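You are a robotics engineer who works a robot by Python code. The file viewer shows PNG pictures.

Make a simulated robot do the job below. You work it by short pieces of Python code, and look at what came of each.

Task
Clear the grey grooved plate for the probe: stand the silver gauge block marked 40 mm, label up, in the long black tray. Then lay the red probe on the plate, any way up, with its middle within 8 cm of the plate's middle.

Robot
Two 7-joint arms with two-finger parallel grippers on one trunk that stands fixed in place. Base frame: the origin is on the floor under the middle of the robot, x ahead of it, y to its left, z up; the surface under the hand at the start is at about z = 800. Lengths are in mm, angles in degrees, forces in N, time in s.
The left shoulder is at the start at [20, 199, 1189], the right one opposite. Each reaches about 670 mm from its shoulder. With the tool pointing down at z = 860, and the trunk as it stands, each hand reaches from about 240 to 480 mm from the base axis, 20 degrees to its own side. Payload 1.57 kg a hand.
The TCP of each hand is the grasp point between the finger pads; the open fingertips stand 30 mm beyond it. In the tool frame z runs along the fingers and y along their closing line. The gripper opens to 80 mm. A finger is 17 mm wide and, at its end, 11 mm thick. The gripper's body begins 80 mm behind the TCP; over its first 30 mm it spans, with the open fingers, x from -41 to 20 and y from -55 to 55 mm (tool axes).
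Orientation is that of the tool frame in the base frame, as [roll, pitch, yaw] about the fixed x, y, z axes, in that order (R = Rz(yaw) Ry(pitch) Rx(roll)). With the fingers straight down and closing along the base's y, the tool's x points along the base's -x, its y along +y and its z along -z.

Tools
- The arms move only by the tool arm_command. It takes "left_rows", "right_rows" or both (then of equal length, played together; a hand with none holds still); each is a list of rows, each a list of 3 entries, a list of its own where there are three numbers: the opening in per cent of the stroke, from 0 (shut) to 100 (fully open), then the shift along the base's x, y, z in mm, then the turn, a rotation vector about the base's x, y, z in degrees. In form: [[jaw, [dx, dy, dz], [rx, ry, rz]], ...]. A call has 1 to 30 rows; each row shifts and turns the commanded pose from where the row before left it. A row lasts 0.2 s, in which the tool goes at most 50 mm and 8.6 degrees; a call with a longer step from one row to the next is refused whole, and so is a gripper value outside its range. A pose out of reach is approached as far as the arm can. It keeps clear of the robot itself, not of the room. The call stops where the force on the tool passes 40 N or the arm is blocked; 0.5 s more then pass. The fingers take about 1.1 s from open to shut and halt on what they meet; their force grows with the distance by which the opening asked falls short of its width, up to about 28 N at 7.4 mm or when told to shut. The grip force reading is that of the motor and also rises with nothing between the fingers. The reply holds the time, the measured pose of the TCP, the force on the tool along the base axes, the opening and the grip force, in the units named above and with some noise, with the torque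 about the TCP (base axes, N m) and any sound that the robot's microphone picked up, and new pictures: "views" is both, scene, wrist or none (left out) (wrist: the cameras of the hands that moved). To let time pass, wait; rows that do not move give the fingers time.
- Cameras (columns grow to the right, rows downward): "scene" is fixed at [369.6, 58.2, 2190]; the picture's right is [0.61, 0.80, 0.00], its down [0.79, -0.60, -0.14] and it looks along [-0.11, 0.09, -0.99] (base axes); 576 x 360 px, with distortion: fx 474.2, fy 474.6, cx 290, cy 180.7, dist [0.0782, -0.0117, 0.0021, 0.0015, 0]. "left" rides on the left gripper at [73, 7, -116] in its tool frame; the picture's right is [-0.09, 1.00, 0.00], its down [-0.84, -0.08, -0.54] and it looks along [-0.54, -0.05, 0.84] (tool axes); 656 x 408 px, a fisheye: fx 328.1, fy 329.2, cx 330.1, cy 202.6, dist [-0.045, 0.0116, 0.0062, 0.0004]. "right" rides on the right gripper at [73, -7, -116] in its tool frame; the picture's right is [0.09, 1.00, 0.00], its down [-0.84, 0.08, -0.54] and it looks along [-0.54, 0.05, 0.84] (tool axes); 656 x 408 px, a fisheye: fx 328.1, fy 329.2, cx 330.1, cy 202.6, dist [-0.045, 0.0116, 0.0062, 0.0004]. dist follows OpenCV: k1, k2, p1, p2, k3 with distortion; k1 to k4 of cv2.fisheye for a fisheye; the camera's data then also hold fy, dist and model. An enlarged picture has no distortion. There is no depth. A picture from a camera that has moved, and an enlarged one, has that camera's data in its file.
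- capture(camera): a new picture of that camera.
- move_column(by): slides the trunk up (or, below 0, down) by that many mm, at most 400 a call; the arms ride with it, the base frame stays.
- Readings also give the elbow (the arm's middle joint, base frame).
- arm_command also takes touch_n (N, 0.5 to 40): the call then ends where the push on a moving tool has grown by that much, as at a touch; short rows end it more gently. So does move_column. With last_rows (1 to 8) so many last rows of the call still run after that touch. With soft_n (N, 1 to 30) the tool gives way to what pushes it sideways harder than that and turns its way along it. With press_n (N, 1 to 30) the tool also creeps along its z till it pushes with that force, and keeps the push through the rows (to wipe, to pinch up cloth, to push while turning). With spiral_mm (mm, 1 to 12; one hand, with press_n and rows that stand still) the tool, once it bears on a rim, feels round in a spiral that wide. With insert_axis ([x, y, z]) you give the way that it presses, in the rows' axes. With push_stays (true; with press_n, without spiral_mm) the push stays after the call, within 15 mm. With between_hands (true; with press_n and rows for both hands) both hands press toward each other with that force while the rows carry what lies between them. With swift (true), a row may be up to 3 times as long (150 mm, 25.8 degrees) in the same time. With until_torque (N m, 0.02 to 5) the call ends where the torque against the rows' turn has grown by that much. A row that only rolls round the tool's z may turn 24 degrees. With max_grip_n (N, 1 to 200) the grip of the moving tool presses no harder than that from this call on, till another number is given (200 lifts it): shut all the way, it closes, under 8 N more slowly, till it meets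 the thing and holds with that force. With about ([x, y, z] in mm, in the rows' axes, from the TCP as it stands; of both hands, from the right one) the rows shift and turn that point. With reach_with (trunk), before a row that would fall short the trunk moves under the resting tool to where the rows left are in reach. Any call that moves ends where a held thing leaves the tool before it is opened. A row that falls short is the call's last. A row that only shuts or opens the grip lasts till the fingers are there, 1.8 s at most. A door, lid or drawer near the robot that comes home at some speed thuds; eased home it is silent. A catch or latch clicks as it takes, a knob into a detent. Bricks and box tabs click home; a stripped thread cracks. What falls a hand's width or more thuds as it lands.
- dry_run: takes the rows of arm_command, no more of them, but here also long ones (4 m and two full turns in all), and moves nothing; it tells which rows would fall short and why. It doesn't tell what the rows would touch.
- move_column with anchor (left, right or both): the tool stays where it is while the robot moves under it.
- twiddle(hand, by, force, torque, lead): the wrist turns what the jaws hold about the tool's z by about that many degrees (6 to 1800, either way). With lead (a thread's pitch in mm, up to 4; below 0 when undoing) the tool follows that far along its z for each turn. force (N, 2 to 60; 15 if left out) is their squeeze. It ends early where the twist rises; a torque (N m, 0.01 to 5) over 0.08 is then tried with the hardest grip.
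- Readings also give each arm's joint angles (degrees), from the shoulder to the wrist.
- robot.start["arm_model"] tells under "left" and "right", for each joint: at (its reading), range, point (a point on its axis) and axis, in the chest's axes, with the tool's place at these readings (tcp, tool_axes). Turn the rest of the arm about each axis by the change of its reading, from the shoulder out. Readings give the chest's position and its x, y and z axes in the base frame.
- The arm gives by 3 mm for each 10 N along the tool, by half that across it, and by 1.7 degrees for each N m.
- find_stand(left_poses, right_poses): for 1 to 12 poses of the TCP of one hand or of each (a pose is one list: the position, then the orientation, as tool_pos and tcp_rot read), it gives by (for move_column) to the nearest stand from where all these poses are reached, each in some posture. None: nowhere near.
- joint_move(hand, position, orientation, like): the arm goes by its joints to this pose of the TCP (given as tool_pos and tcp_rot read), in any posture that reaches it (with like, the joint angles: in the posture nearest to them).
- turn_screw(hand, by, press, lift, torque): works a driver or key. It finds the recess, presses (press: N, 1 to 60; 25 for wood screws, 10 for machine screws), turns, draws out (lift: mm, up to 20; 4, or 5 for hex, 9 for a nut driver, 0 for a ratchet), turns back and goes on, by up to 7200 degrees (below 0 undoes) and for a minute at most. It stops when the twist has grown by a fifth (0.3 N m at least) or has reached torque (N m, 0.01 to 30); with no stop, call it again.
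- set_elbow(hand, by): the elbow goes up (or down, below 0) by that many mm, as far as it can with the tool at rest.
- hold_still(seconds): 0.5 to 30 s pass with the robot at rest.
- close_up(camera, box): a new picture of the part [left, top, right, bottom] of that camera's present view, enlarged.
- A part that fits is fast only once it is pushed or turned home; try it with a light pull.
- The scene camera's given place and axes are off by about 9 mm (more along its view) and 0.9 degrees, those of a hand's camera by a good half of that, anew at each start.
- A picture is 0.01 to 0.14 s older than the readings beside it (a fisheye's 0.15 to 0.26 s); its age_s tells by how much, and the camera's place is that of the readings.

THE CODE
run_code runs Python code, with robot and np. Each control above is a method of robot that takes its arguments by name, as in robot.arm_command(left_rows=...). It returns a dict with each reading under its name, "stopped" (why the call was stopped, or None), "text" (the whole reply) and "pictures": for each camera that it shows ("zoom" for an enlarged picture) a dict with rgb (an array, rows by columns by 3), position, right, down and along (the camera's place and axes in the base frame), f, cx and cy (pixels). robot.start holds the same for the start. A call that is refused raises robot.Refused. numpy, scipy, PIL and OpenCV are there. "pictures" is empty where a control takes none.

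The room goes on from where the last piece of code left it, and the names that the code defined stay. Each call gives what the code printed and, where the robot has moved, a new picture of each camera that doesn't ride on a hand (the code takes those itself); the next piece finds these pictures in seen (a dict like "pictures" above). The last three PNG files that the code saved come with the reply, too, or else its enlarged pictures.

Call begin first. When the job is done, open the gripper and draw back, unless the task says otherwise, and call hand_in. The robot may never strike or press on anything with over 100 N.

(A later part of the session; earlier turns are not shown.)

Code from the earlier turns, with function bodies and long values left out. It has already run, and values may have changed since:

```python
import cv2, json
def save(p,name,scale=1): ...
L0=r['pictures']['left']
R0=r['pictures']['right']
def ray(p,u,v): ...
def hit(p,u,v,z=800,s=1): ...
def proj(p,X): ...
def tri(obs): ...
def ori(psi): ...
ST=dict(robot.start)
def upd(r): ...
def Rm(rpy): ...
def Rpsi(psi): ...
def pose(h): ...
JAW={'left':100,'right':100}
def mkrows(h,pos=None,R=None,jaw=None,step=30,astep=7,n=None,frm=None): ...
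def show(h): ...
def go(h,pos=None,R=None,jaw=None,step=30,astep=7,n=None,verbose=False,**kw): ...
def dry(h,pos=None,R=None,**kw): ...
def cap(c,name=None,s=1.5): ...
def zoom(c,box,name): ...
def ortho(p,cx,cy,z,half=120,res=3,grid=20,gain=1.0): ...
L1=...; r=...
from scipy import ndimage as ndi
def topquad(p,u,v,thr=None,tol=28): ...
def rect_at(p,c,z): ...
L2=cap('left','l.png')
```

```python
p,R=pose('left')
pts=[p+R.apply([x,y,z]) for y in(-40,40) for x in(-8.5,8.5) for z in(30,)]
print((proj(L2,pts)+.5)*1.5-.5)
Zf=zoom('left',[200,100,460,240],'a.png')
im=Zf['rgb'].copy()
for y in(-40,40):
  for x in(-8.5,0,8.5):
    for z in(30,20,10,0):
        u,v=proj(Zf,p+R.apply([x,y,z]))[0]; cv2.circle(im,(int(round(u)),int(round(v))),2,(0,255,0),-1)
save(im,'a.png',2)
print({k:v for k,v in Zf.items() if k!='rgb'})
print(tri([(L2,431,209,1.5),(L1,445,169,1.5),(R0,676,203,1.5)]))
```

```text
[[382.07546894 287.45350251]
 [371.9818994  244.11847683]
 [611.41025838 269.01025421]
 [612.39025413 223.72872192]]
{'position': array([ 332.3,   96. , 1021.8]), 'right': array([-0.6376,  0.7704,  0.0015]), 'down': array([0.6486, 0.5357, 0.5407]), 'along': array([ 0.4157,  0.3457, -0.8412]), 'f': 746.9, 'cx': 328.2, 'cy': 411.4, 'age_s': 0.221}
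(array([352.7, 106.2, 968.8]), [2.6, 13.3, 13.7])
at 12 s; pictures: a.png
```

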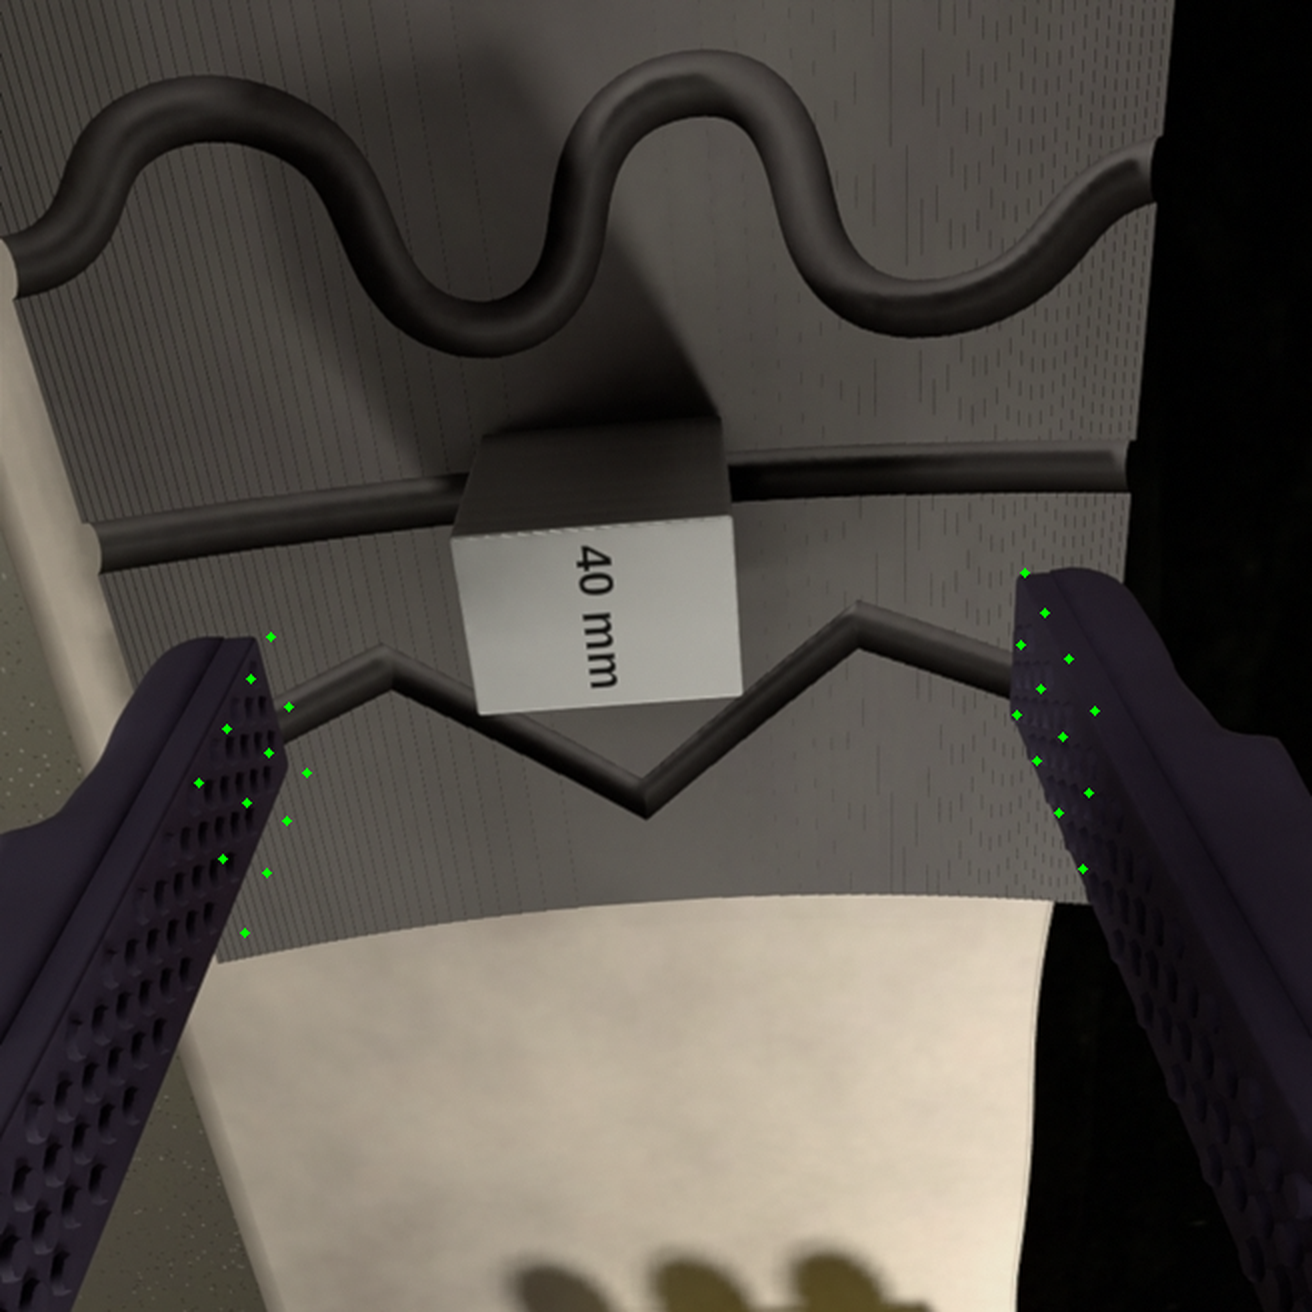

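```python
go('left',[399.5,143.8,895],Rpsi(44.5),jaw=75,n=4)
go('left',[399.5,143.8,853],Rpsi(44.5),step=8,touch_n=5)
upd(robot.hold_still(seconds=0.5)); show('left')
L3=cap('left','l.png')
c=topquad(L3,*proj(L3,[399,143,845])[0])
for z in(835,840,845,850): print(z,rect_at(L3,c,z))
```

```text
left t 13.3 pos [396.1, 143.6, 895.9] rot [-179.7, 0.4, -135.5] F [0.4, 0.4, -0.5] T [0.0, 0.01, 0.0] w 59.9 gf 0.0 
   q [67.8, 28.4, -73.9, 79.0, 69.6, -90.8, 92.2] elb [228.1, 290.3, 1106.6] chest [0.0, 0.8, 1187.2] stopped None
left t 15.4 pos [401.3, 143.8, 853.6] rot [179.6, -0.2, -135.5] F [0.3, -1.2, 0.1] T [-0.02, 0.03, 0.02] w 59.9 gf 0.0 
   q [63.9, 25.0, -75.2, 70.6, 67.1, -85.4, 88.0] elb [231.1, 276.8, 1093.0] chest [0.0, 0.7, 1187.2] stopped None
left t 16.0 pos [401.3, 143.8, 853.9] rot [179.6, -0.2, -135.5] F [0.9, -0.7, 0.1] T [0.0, -0.02, 0.02] w 59.9 gf 0.0 
   q [64.0, 25.1, -75.3, 70.7, 67.0, -85.4, 88.1] elb [231.1, 276.8, 1093.0] chest [0.0, 0.8, 1187.2] stopped None
835 ((404.76800537109375, 146.3780517578125), (27.84281349182129, 38.52630615234375), 43.83762741088867)
840 ((402.5374450683594, 144.52154541015625), (26.721450805664062, 37.14031219482422), 43.939090728759766)
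845 ((400.28497314453125, 142.6685791015625), (25.725770950317383, 35.72676086425781), 43.898311614990234)
850 ((398.0797424316406, 140.784423828125), (24.73245620727539, 34.341552734375), 43.854248046875)
at 16 s; pictures: scene, l.png
```

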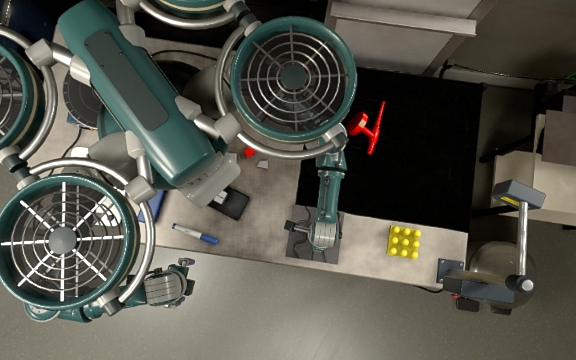

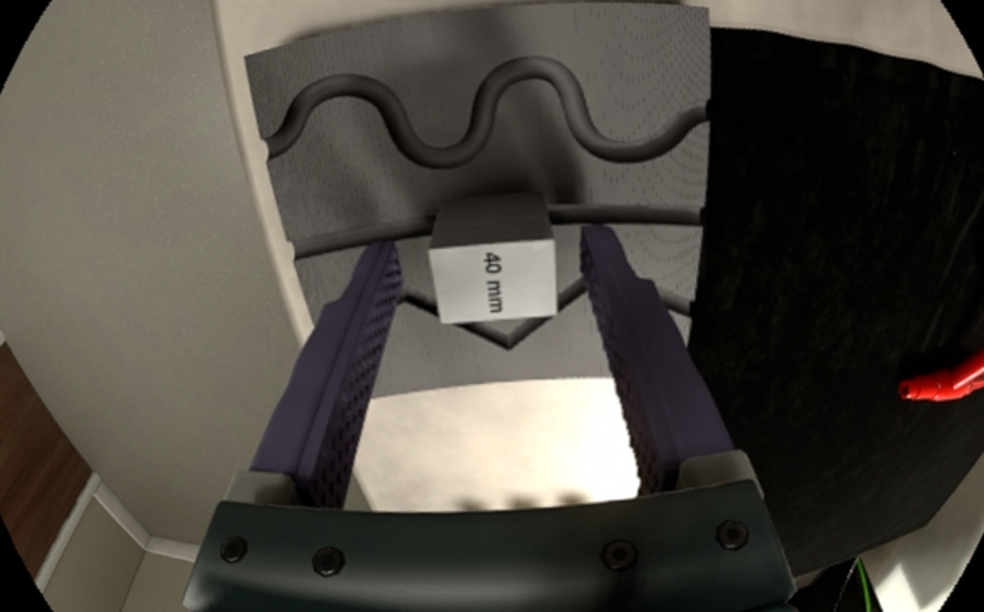

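```python
def rel(h,d=(0,0,0),rv=(0,0,0),n=1,jaw=None,extra=0,**kw):
    if jaw is not None: JAW[h]=jaw
    rows=[[float(JAW[h]),(np.array(d,float)/n).tolist(),(np.array(rv,float)/n).tolist()] for _ in range(n)]+[[float(JAW[h]),[0,0,0],[0,0,0]]]*extra
    r=upd(robot.arm_command(**{h+'_rows':rows},**kw)); show(h)
    ex=[l for l in r['text'].split('\n') if not l.startswith(('left','right','clock','trunk','chest'))]
    if ex: print(ex)
    return r
rel('left',[-1.5,-1,-2],n=2)
rel('left',jaw=45+5,n=1,extra=1)
rel('left',jaw=0,n=1,extra=3)
zgrip=ST['left_tool_pos'][2]
rel('left',[0,0,30],n=6,extra=3)
L4=cap('left','l.png')
```

```text
left t 16.6 pos [399.9, 143.4, 852.2] rot [179.6, -0.2, -135.5] F [-0.3, 0.5, 0.4] T [0.03, 0.0, 0.01] w 59.9 gf 0.0 
   q [63.5, 25.2, -75.4, 71.2, 66.7, -85.1, 88.5] elb [227.9, 277.5, 1092.1] chest [0.0, 0.8, 1187.2] stopped None
left t 17.6 pos [400.0, 143.4, 852.2] rot [179.6, -0.2, -135.5] F [-0.5, 0.8, 0.0] T [-0.02, 0.0, -0.01] w 40.0 gf 0.1 
   q [63.5, 25.1, -75.4, 71.1, 66.7, -85.1, 88.5] elb [227.9, 277.5, 1092.1] chest [0.0, 0.8, 1187.2] stopped None
left t 19.0 pos [400.0, 143.4, 852.2] rot [179.7, -0.2, -135.5] F [0.4, 0.0, 0.1] T [-0.02, -0.03, 0.01] w 34.1 gf 28.0 
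   q [63.5, 25.2, -75.4, 71.2, 66.7, -85.1, 88.5] elb [227.9, 277.5, 1092.1] chest [0.0, 0.8, 1187.2] stopped None
left t 20.9 pos [399.8, 143.9, 881.9] rot [179.6, -0.1, -135.5] F [-0.4, 0.3, -1.1] T [0.0, 0.0, 0.04] w 34.1 gf 28.5 
   q [66.1, 26.8, -73.6, 75.5, 68.4, -89.7, 90.3] elb [228.5, 285.1, 1103.4] chest [-0.1, 0.8, 1187.2] stopped None
at 21 s; pictures: scene, l.png
```

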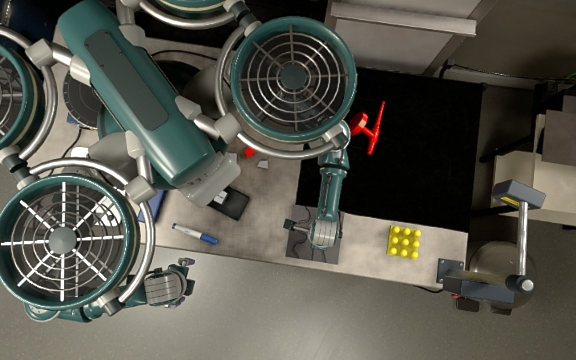

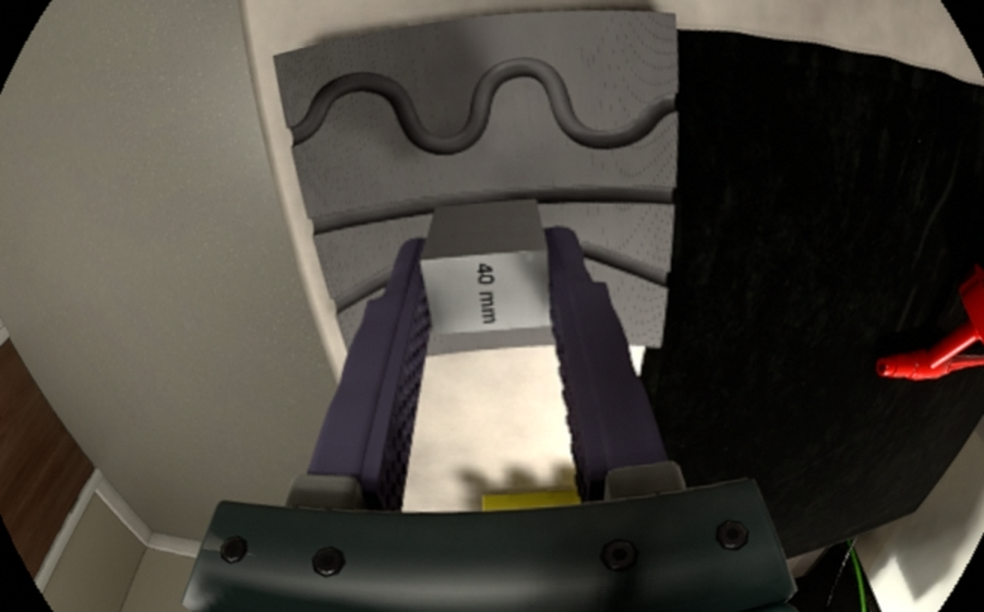

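```python
go('left',[360,120,900],Rpsi(40),step=15)
r=upd(robot.move_column(by=100)); show('left'); show('right')
p0=pose('left')
rows=mkrows('left',[186,5,920],Rpsi(26))+mkrows('left',[186,5,838],Rpsi(26),frm=(np.array([186,5,920.]),Rpsi(26)),step=15)
print(robot.dry_run(left_rows=rows)['text'])
L5=cap('left','l.png'); R4=cap('right','r.png')
```

```text
left t 22.3 pos [359.9, 118.8, 897.0] rot [-179.9, -0.1, -140.0] F [0.4, 0.0, -0.7] T [0.01, -0.01, 0.01] w 34.1 gf 27.8 
   q [65.1, 29.7, -73.3, 91.9, 68.7, -94.0, 98.3] elb [223.8, 295.0, 1102.9] chest [0.0, 0.8, 1187.2] stopped None
left t 24.2 pos [359.5, 119.7, 998.3] rot [-179.9, -0.1, -140.0] F [0.3, -0.3, -1.5] T [0.04, -0.02, 0.01] w 34.1 gf 28.2 
   q [66.1, 29.9, -74.6, 92.0, 69.6, -93.2, 98.7] elb [224.4, 297.1, 1205.2] chest [-0.2, 0.7, 1286.9] stopped None
right t 24.2 pos [291.3, -193.4, 1089.8] rot [179.6, 0.2, -140.2] F [0.8, 0.3, -0.8] T [-0.01, -0.03, 0.0] w 80.0 gf 0.1 
   q [83.9, 56.1, -79.4, 121.3, -89.8, 96.0, -155.0] elb [175.3, -383.3, 1276.2] chest [-0.2, 0.7, 1286.9] stopped None
left hand would fall short: row 7, 8 (row 7: the arm would meet the robot's body; short by 5.0 mm and 0.0 degrees; another posture of the arm reaches the last pose; with reach_with the robot looks for a place from which the rows are in reach)
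at 24 s; pictures: scene, l.png, r.png
```

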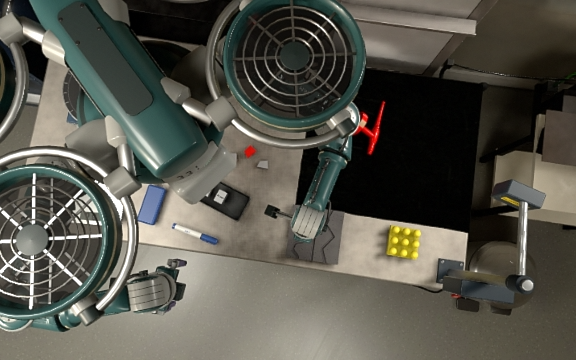

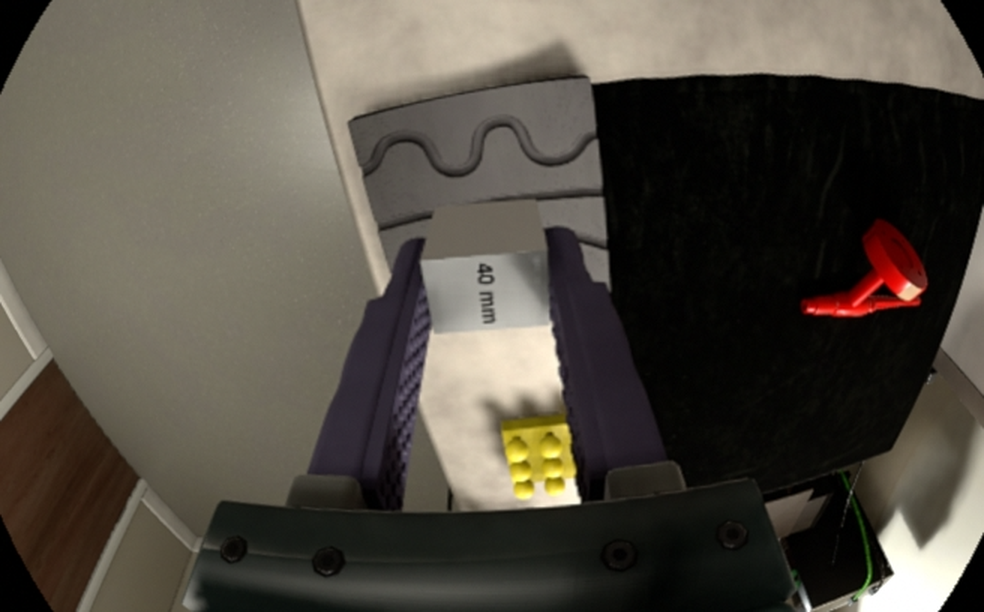

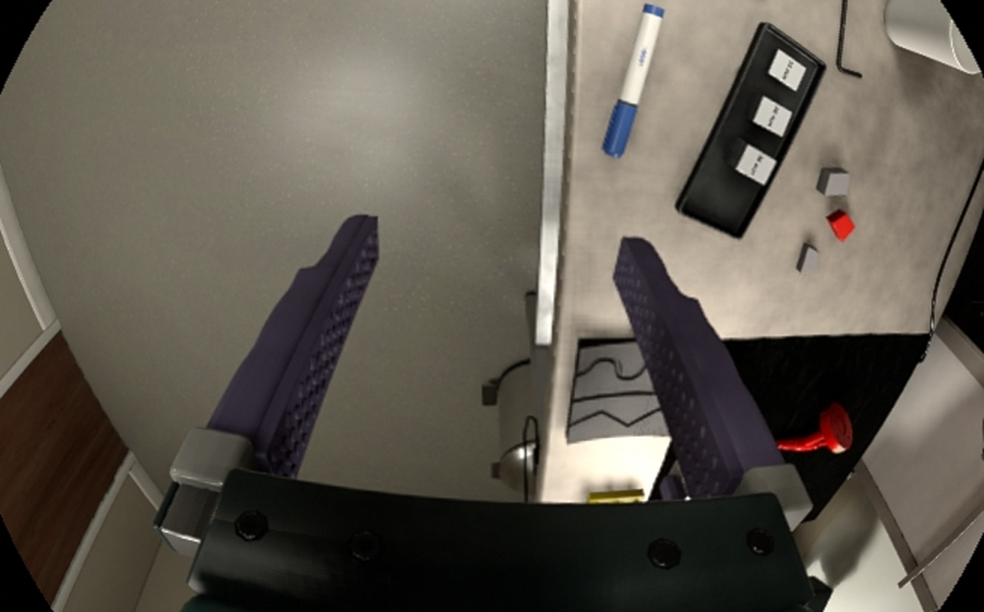

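```python
def dryseq(h,wps,step=25):
    rows=[];f=pose(h)
    for p_,R_ in wps:
        rows+=mkrows(h,p_,R_,frm=f,step=step); f=(np.array(p_,float),R_)
    r=robot.dry_run(**{h+'_rows':rows}); print(len(rows),r['text']); return 'every row' in r['text']
ok=dryseq('left',[([250,36,910],Rpsi(26)),([186,5,885],Rpsi(26)),([186,5,835],Rpsi(26))])
if ok:
    go('left',[250,36,910],Rpsi(26),step=20)
    go('left',[200,12,890],Rpsi(26),step=12)
    upd(robot.hold_still(seconds=0.5)); show('left')
    L6=cap('left','l.png'); R5=cap('right','r.png')
```

```text
13 every row is in reach
left t 26.5 pos [249.3, 36.4, 910.0] rot [-179.9, 0.2, -153.8] F [-0.3, -0.6, -0.5] T [-0.01, 0.02, -0.03] w 34.1 gf 28.3 
   q [51.6, 19.3, -87.4, 103.7, 52.2, -88.5, 110.3] elb [207.2, 252.4, 1141.5] chest [-0.2, 0.7, 1286.9] stopped None
left t 28.1 pos [200.4, 11.7, 890.5] rot [-179.8, -0.2, -154.2] F [-0.4, -0.4, -1.4] T [0.05, 0.05, -0.02] w 34.1 gf 28.0 
   q [46.5, 14.8, -92.8, 105.9, 45.7, -88.4, 118.4] elb [191.5, 235.5, 1121.9] chest [1.1, -0.0, 1288.0] stopped None
left t 28.6 pos [200.4, 11.4, 890.5] rot [-179.8, -0.2, -154.2] F [-0.1, 0.2, -0.3] T [0.0, -0.05, 0.02] w 34.1 gf 28.1 
   q [46.5, 14.8, -92.8, 105.8, 45.7, -88.4, 118.4] elb [191.5, 235.5, 1121.9] chest [1.1, -0.0, 1288.0] stopped None
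at 29 s; pictures: scene, l.png, r.png
```

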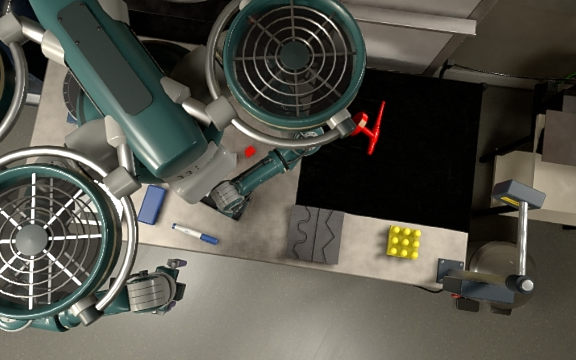

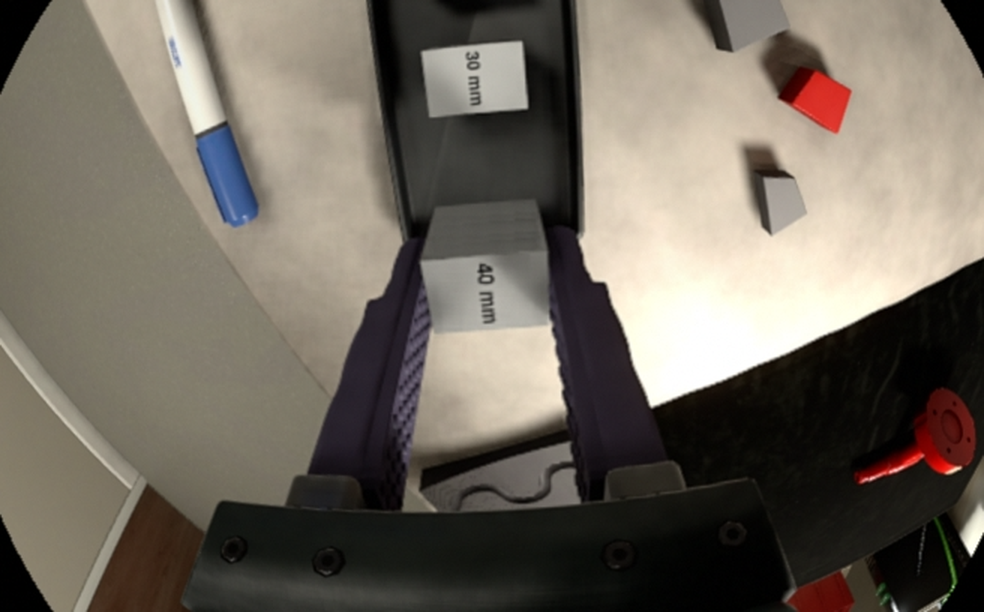

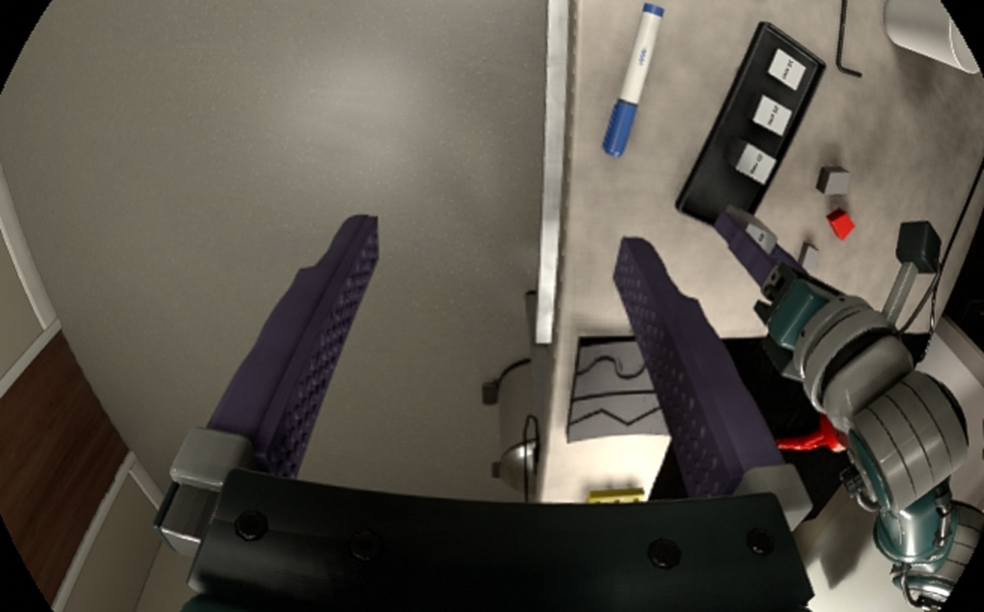

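```python
c=topquad(L6,300,55)
for z in(818,823,828,833): print(z,rect_at(L6,c,z))
for z in(800,810): print(z,[hit(L6,u,v,z,1.5) for u,v in[(404,238),(583,236),(369,10),(577,10)]])
c=topquad(L6,300,190,tol=22)
p,R=pose('left')
print('held top',[R.inv().apply(hit(L6,u,v,p[2]-6,1.5)-p).round(1) for u,v in[(421,261),(549,252),(550,326),(434,332)]])
print('held bottom',[R.inv().apply(hit(L6,u,v,p[2]-46,1.5)-p).round(1) for u,v in[(435,207),(536,200)]])
save(ortho(L6,180,0,808,half=90,res=4,gain=1.5),'a.png')
```

```text
818 ((152.9254608154297, -13.503728866577148), (26.203636169433594, 36.90104675292969), 25.346168518066406)
823 ((152.3358154296875, -13.47291374206543), (25.533954620361328, 35.9603271484375), 25.312885284423828)
828 ((151.7225341796875, -13.44770622253418), (24.816591262817383, 34.94419860839844), 25.27768325805664)
833 ((151.1332550048828, -13.379892349243164), (24.14258575439453, 33.933101654052734), 25.399330139160156)
800 [array([235.9, -20.1, 800. ]), array([205.6,  57.9, 800. ]), array([139.6, -65.5, 800. ]), array([111.7,  14.5, 800. ])]
810 [array([230.8, -19.7, 810. ]), array([201.9,  54.5, 810. ]), array([139.2, -63. , 810. ]), array([112.6,  13.2, 810. ])]
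held top [array([ 11.6, -18.6,   6.1]), array([11.1, 17.5,  6. ]), array([-14. ,  16.8,   5.9]), array([-13.1, -18.9,   6. ])]
held bottom [array([ 12.1, -19. ,  46.1]), array([11.4, 16.7, 46. ])]
at 29 s; pictures: a.png
```

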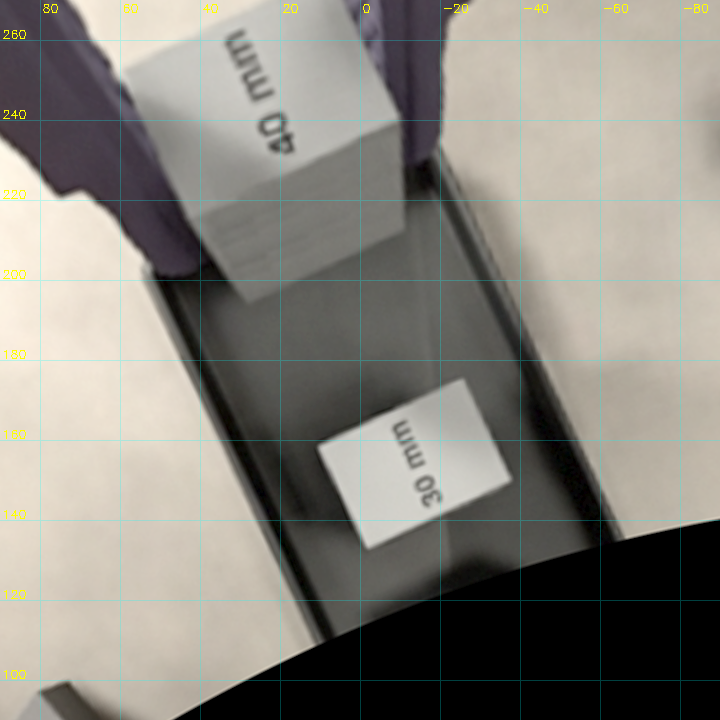

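```python
go('left',[188,4,872],Rpsi(25.5),step=8)
upd(robot.hold_still(seconds=0.5)); show('left')
p,R=pose('left')
rel('left',[188-p[0],4-p[1],-14],rv=(Rpsi(25.5)*R.inv()).as_rotvec(degrees=True),n=4,touch_n=4)
L7=cap('left','a.png')
if not ST['stopped']:
    rel('left',[0,0,-24],n=20,touch_n=3)
upd(robot.hold_still(seconds=0.5)); show('left')
L8=cap('left','l.png'); Zr=zoom('right',[430,60,560,190],'r.png')
```

```text
left t 29.6 pos [187.9, 4.0, 873.1] rot [-179.8, 0.3, -154.2] F [1.1, -0.3, -1.8] T [0.01, 0.01, -0.02] w 34.1 gf 27.9 
   q [43.8, 12.2, -95.0, 102.5, 42.3, -86.9, 119.6] elb [184.0, 224.4, 1111.1] chest [1.1, -0.0, 1288.0] stopped None
left t 30.1 pos [189.4, 4.4, 871.1] rot [-179.8, 0.2, -154.2] F [0.0, -0.3, -1.0] T [-0.02, -0.03, 0.0] w 34.1 gf 28.3 
   q [43.8, 12.3, -95.0, 102.4, 42.3, -86.8, 119.5] elb [184.0, 224.4, 1111.1] chest [1.1, -0.0, 1288.0] stopped None
left t 31.3 pos [186.5, 3.0, 857.1] rot [179.7, 0.0, -154.6] F [-0.2, 0.1, -1.7] T [-0.01, -0.01, -0.02] w 34.1 gf 27.9 
   q [42.4, 11.3, -95.9, 98.7, 41.4, -84.5, 117.9] elb [177.5, 217.6, 1108.8] chest [1.0, -0.0, 1288.0] stopped None
left t 34.5 pos [186.4, 3.2, 844.7] rot [179.7, 0.0, -154.7] F [1.2, 0.6, 0.5] T [0.0, 0.02, 0.0] w 34.1 gf 27.5 
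   q [41.2, 10.8, -96.4, 95.6, 40.3, -82.2, 116.6] elb [177.7, 220.3, 1107.3] chest [1.1, -0.0, 1288.0] stopped stopped in row 13 (left hand): the force on the tool changed by as much as was asked; the commanded pose now lies on the row's line, as far along as the tool got
["stopped in row 13 (left hand): the force on the tool changed by as much as was asked; the commanded pose now lies on the row's line, as far along as the tool got"]
left t 35.0 pos [186.4, 3.2, 844.7] rot [179.7, 0.0, -154.7] F [-0.3, -0.1, -0.1] T [-0.06, 0.02, 0.03] w 34.1 gf 27.7 
   q [41.2, 10.8, -96.4, 95.5, 40.3, -82.2, 116.6] elb [177.7, 220.3, 1107.3] chest [1.1, -0.0, 1288.0] stopped None
at 35 s; pictures: scene, a.png, l.png, r.png
```

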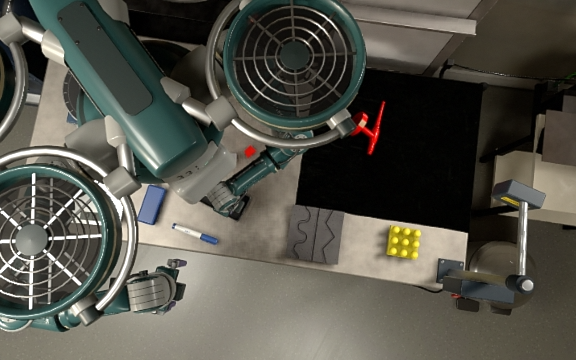

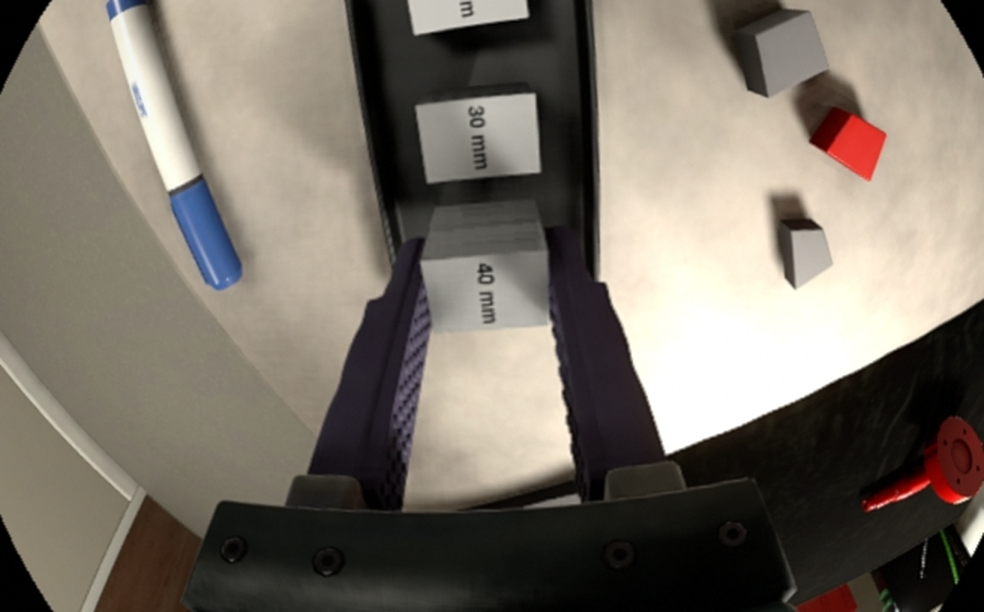

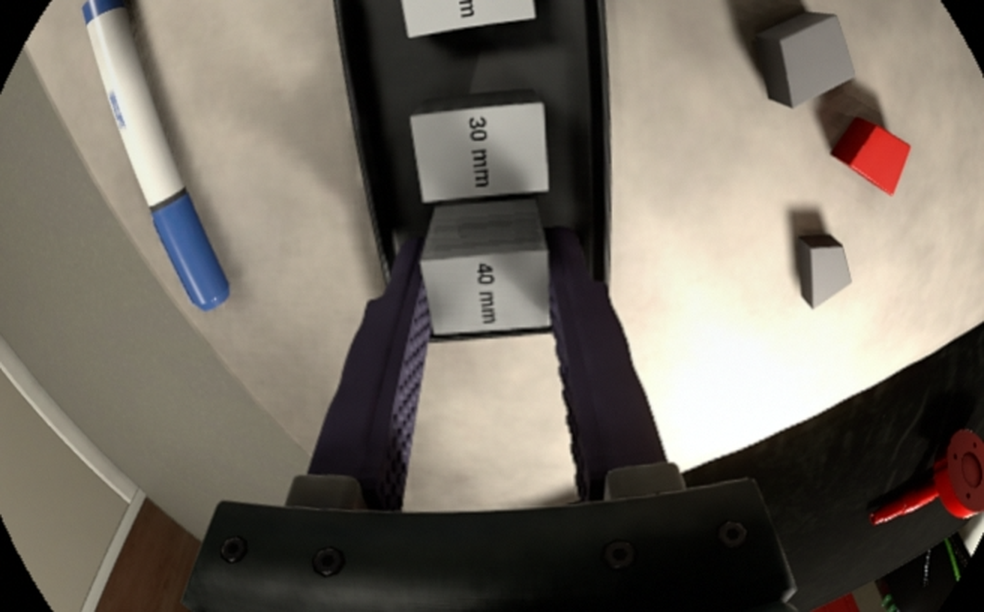

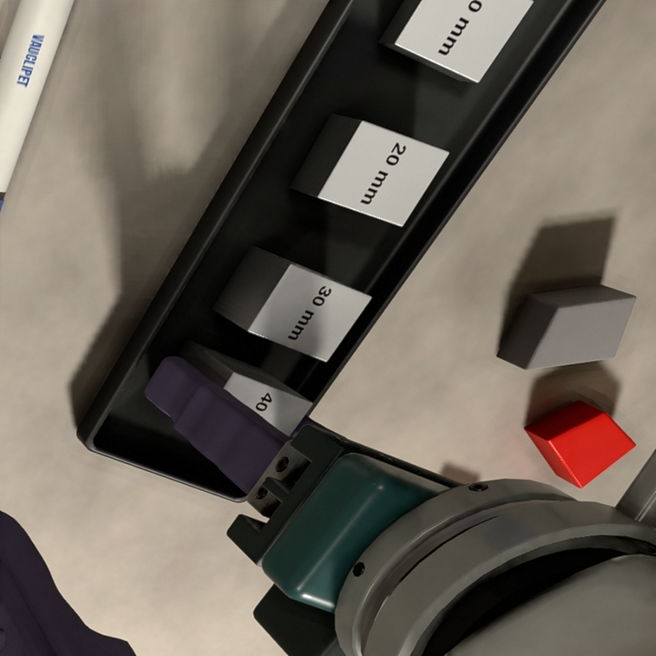

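```python
rel('left',jaw=56,n=1,extra=3)
rel('left',[0,0,45],n=9,extra=2)
L9=cap('left','l.png'); Zr=zoom('right',[430,60,560,190],'r.png')
```

```text
left t 36.4 pos [185.9, 3.6, 844.7] rot [179.7, 0.0, -154.7] F [-0.4, 0.2, 0.1] T [0.02, -0.02, 0.01] w 45.1 gf 0.1 
   q [41.1, 10.9, -96.4, 95.7, 40.2, -82.2, 116.7] elb [175.0, 219.0, 1106.8] chest [1.1, -0.0, 1288.0] stopped None
left t 38.7 pos [187.4, 3.6, 887.7] rot [179.7, 0.0, -154.7] F [-1.0, 0.8, 1.3] T [0.01, -0.03, 0.03] w 45.1 gf 0.1 
   q [44.2, 12.4, -92.9, 105.5, 43.7, -90.6, 119.6] elb [186.4, 225.5, 1117.9] chest [1.1, -0.0, 1288.0] stopped None
at 39 s; pictures: scene, l.png, r.png
```

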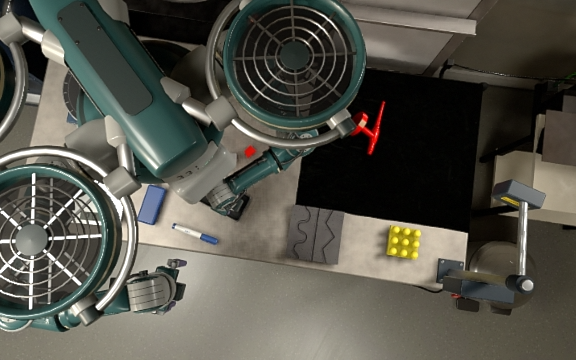

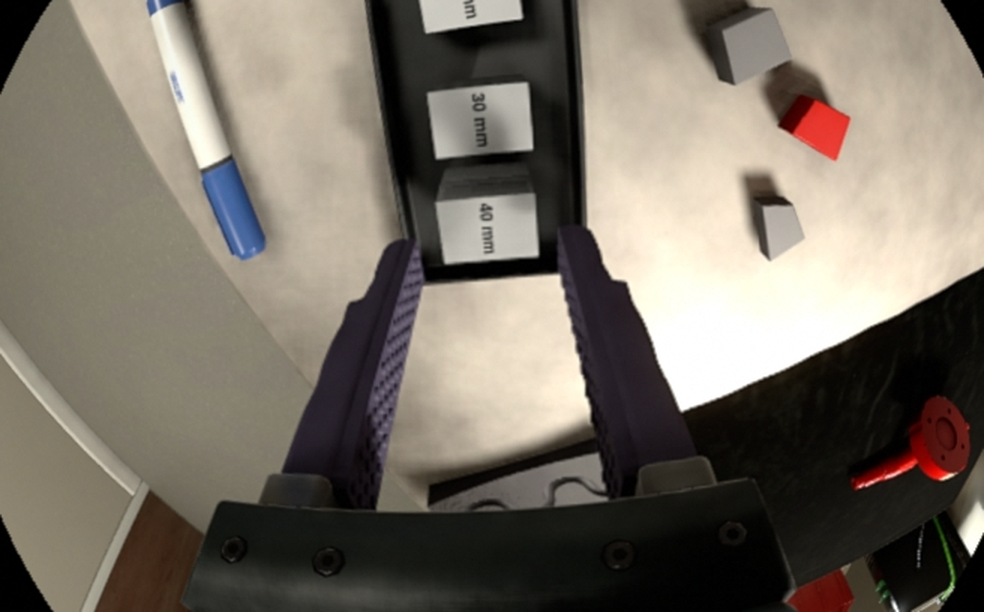

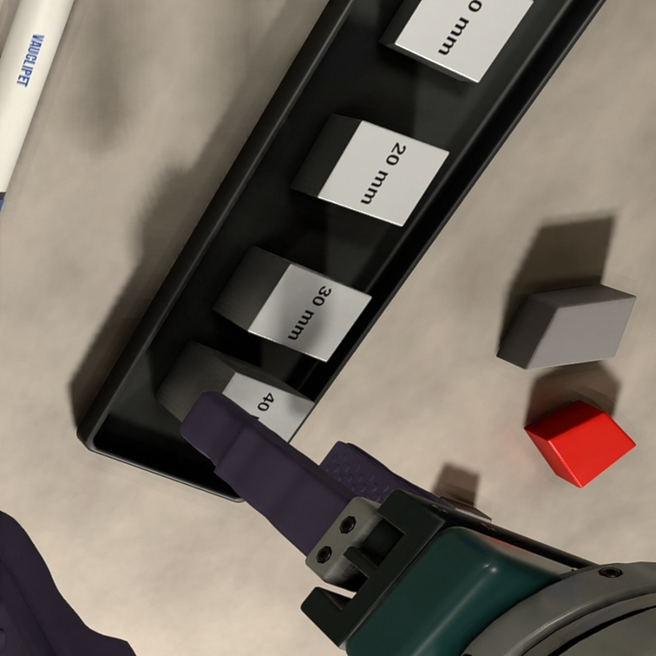

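```python
ok=dryseq('left',[([260,50,915],Rpsi(26)),([310,250,1060],Rpsi(30))])
if ok:
    go('left',[260,50,915],Rpsi(26),step=20,jaw=56)
    go('left',[310,250,1060],Rpsi(30),jaw=100)
    upd(robot.move_column(by=-100)); show('left')
    ok=dryseq('left',[([255,420,960],Rpsi(40))])
    La=cap('left','a.png')
    if ok:
        go('left',[255,420,960],Rpsi(40))
        upd(robot.hold_still(seconds=0.5)); show('left')
        Lb=cap('left','l.png')
```

```text
15 every row is in reach
left t 40.2 pos [260.5, 51.0, 918.1] rot [179.7, -0.2, -154.3] F [0.1, 0.3, -1.5] T [0.01, -0.03, -0.01] w 45.1 gf 0.0 
   q [52.7, 21.8, -85.7, 103.4, 54.3, -88.6, 106.7] elb [205.0, 261.3, 1149.2] chest [1.1, -0.0, 1288.2] stopped None
left t 42.5 pos [308.8, 247.3, 1058.7] rot [-179.6, 0.1, -149.8] F [0.2, 0.5, 0.5] T [0.03, 0.02, 0.02] w 79.9 gf 0.0 
   q [66.1, 62.1, -65.5, 114.7, 81.3, -96.9, 79.9] elb [145.8, 398.4, 1246.2] chest [1.1, -0.1, 1288.2] stopped None
left t 44.3 pos [309.0, 247.3, 959.0] rot [-179.6, 0.2, -149.8] F [-0.4, 0.5, 0.5] T [-0.03, -0.03, 0.0] w 79.9 gf 0.0 
   q [66.8, 62.3, -66.8, 114.8, 81.2, -96.1, 80.0] elb [145.7, 397.7, 1148.9] chest [-1.2, 0.0, 1190.3] stopped None
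8 every row is in reach
left t 46.2 pos [256.2, 420.7, 959.3] rot [179.9, 0.1, -140.1] F [-0.8, 0.5, 0.9] T [-0.01, 0.0, -0.02] w 79.9 gf 0.2 
   q [58.4, 93.1, -64.9, 104.2, 90.0, -83.3, 51.4] elb [36.8, 436.5, 1191.4] chest [-1.1, 0.0, 1190.3] stopped None
left t 46.7 pos [256.2, 420.3, 959.2] rot [179.8, 0.2, -140.1] F [-0.9, 0.8, 0.1] T [0.01, -0.01, 0.0] w 79.9 gf 0.1 
   q [58.4, 93.0, -64.8, 104.4, 89.8, -83.4, 51.6] elb [36.8, 436.5, 1191.4] chest [-1.2, 0.0, 1190.3] stopped None
at 47 s; pictures: scene, a.png, l.png
```

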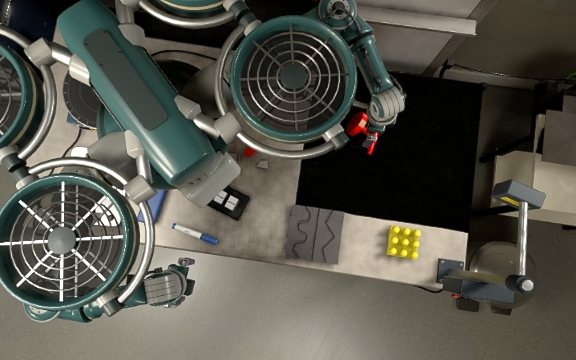

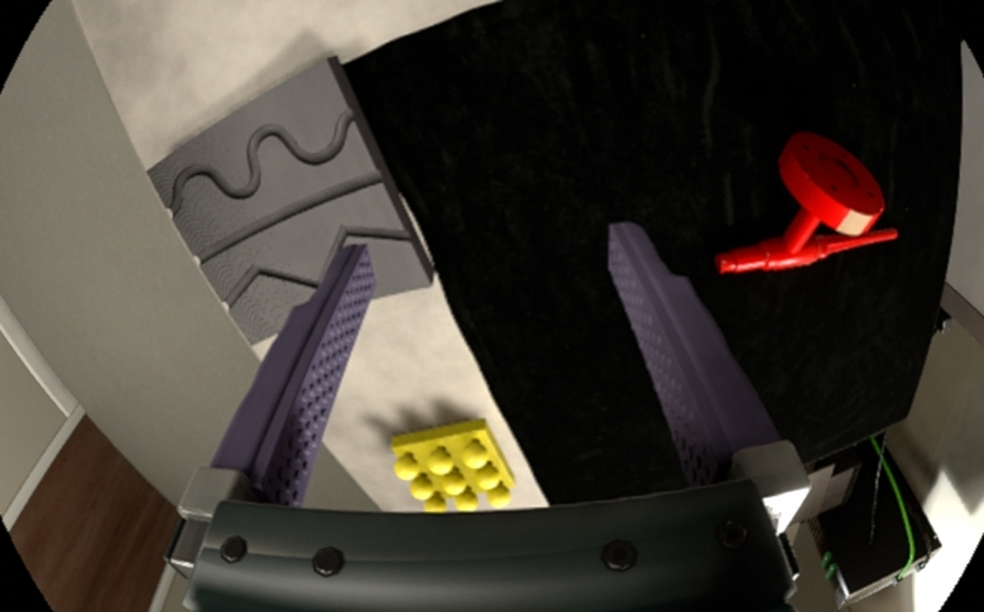

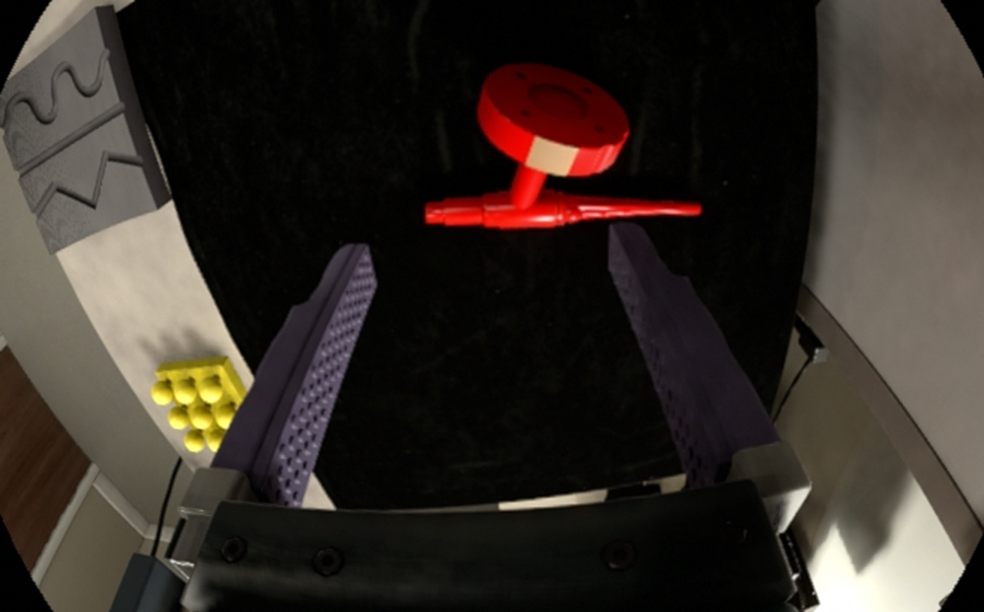

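```python
Zb=zoom('left',[265,20,485,170],'a.png')
print('butt',tri([(Lb,425,213,1.5),(La,720,264,1.5),(L1,821,316,1.5),(L5,804,307,1.5)]))
print('tip',tri([(Lb,702,210,1.5),(La,897,234,1.5),(L0,788,110,1.5)]))
print('flange',tri([(Lb,558,102,1.5),(La,838,174,1.5),(L0,659,114,1.5),(L9,950,429,1.5)]))
print('wall',[hit(Lb,u,v,795,1.5) for u,v in[(818,10),(815,150),(803,285)]])
ok=dryseq('left',[([265,450,945],Rpsi(125))])
if ok:
    go('left',[265,450,945],Rpsi(125))
    upd(robot.hold_still(seconds=0.5)); show('left')
    Lc=cap('left','l.png')
```

```text
butt (array([308.6, 409.1, 809.8]), [1.8, 1.7, 1.2, 1.6])
tip (array([206.9, 539.2, 813.3]), [1.3, 1.1, 2.2])
flange (array([208.4, 426.7, 837.8]), [0.8, 2.6, 1.4, 2.8])
wall [array([ 47.8, 525. , 795. ]), array([118.8, 590.5, 795. ]), array([193.7, 669.1, 795. ])]
13 every row is in reach
left t 49.6 pos [262.5, 452.3, 945.2] rot [180.0, -0.4, -54.8] F [-0.1, -0.4, -0.5] T [0.01, 0.0, -0.02] w 79.9 gf 0.2 
   q [54.7, 90.6, -63.3, 93.9, 90.1, -81.3, 128.5] elb [43.1, 436.3, 1187.8] chest [-1.2, 0.0, 1190.3] stopped None
left t 50.1 pos [262.5, 452.4, 945.3] rot [180.0, -0.4, -54.8] F [-0.5, 0.4, -0.4] T [0.02, 0.03, 0.01] w 79.9 gf 0.1 
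   q [54.7, 90.6, -63.3, 93.8, 90.1, -81.3, 128.5] elb [43.1, 436.3, 1187.8] chest [-1.2, 0.0, 1190.3] stopped None
at 50 s; pictures: scene, a.png, l.png
```

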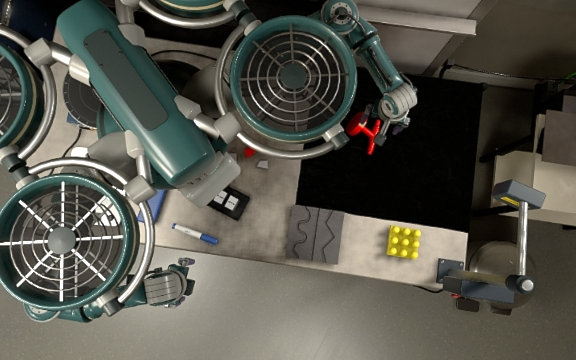

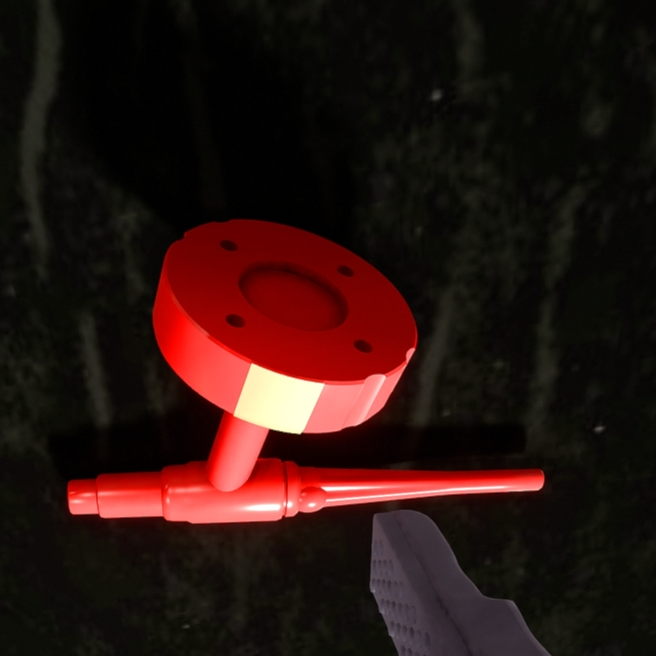

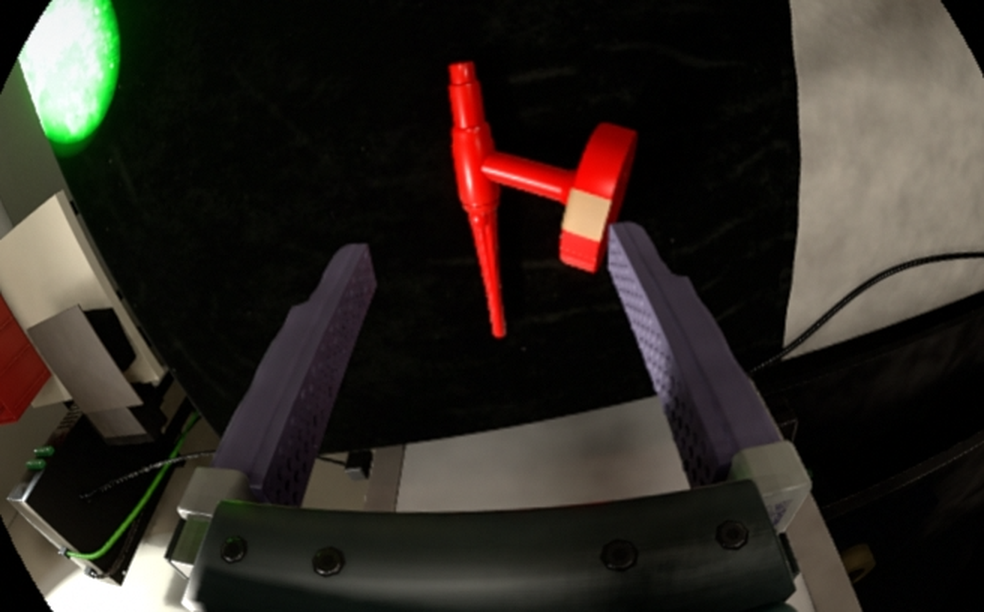

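```python
Zc=zoom('left',[260,30,460,235],'b.png')
from scipy.optimize import least_squares, minimize
def redmask(p):
    a=p['rgb'].astype(float); r,g,b=a[...,0],a[...,1],a[...,2]
    m=((r>55)&(r>1.8*g)&(r>1.8*b))|((r>170)&(r>b+25))
    return m
def pmask(p,X):
    m=redmask(p); 
    uv=proj(p,X); x0,y0=np.maximum(uv.min(0)-12,0).astype(int); x1,y1=(uv.max(0)+12).astype(int)
    mm=np.zeros_like(m); mm[y0:y1,x0:x1]=m[y0:y1,x0:x1]
    return mm
print('butt',tri([(Lb,425,213,1.5),(La,720,264,1.5),(Lc,461,64,1.5)]))
print('tip',tri([(Lb,702,210,1.5),(La,897,234,1.5),(Lc,499,336,1.5)]))
print('tape',tri([(Lb,552,155,1.5),(La,854,221,1.5),(Lc,587,215,1.5),(L0,684,156,1.5)]))
print('stem base',tri([(Lb,522,203,1.5),(Lc,486,166,1.5),(La,789,247,1.5)]))
# four holes in the outer face
H=[]
for a,b in[((229,245),(105,319)),((346,271),(205,262)),((363,346),(263,314)),((235,320),(154,374))]:
    pass
Z0=z['pictures']['zoom'] if isinstance(z,dict) else None
print(Z0 is None)
for a,b in[((229,245),None),((346,271),None),((363,346),None),((235,320),None)]: print([hit(Zb,*a,zz) for zz in(830,850)])
save(ortho(Lc,250,460,815,half=110,res=3.5),'a.png')
```

```text
butt (array([305.8, 410.1, 811.1]), [2.6, 1.3, 3.7])
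tip (array([206.9, 543.3, 811.7]), [1.4, 0.9, 2.2])
tape (array([227.5, 433.6, 867.3]), [1.0, 1.0, 3.5, 2.1])
stem base (array([268.9, 451.7, 812.4]), [1.7, 3.7, 2.1])
True
[array([209.2, 405.7, 830. ]), array([208. , 403.6, 850. ])]
[array([195.8, 436.6, 830. ]), array([195.7, 431.9, 850. ])]
[array([208.2, 454. , 830. ]), array([207.1, 447.9, 850. ])]
[array([223.8, 418.7, 830. ]), array([221.5, 415.5, 850. ])]
at 50 s; pictures: b.png, a.png
```

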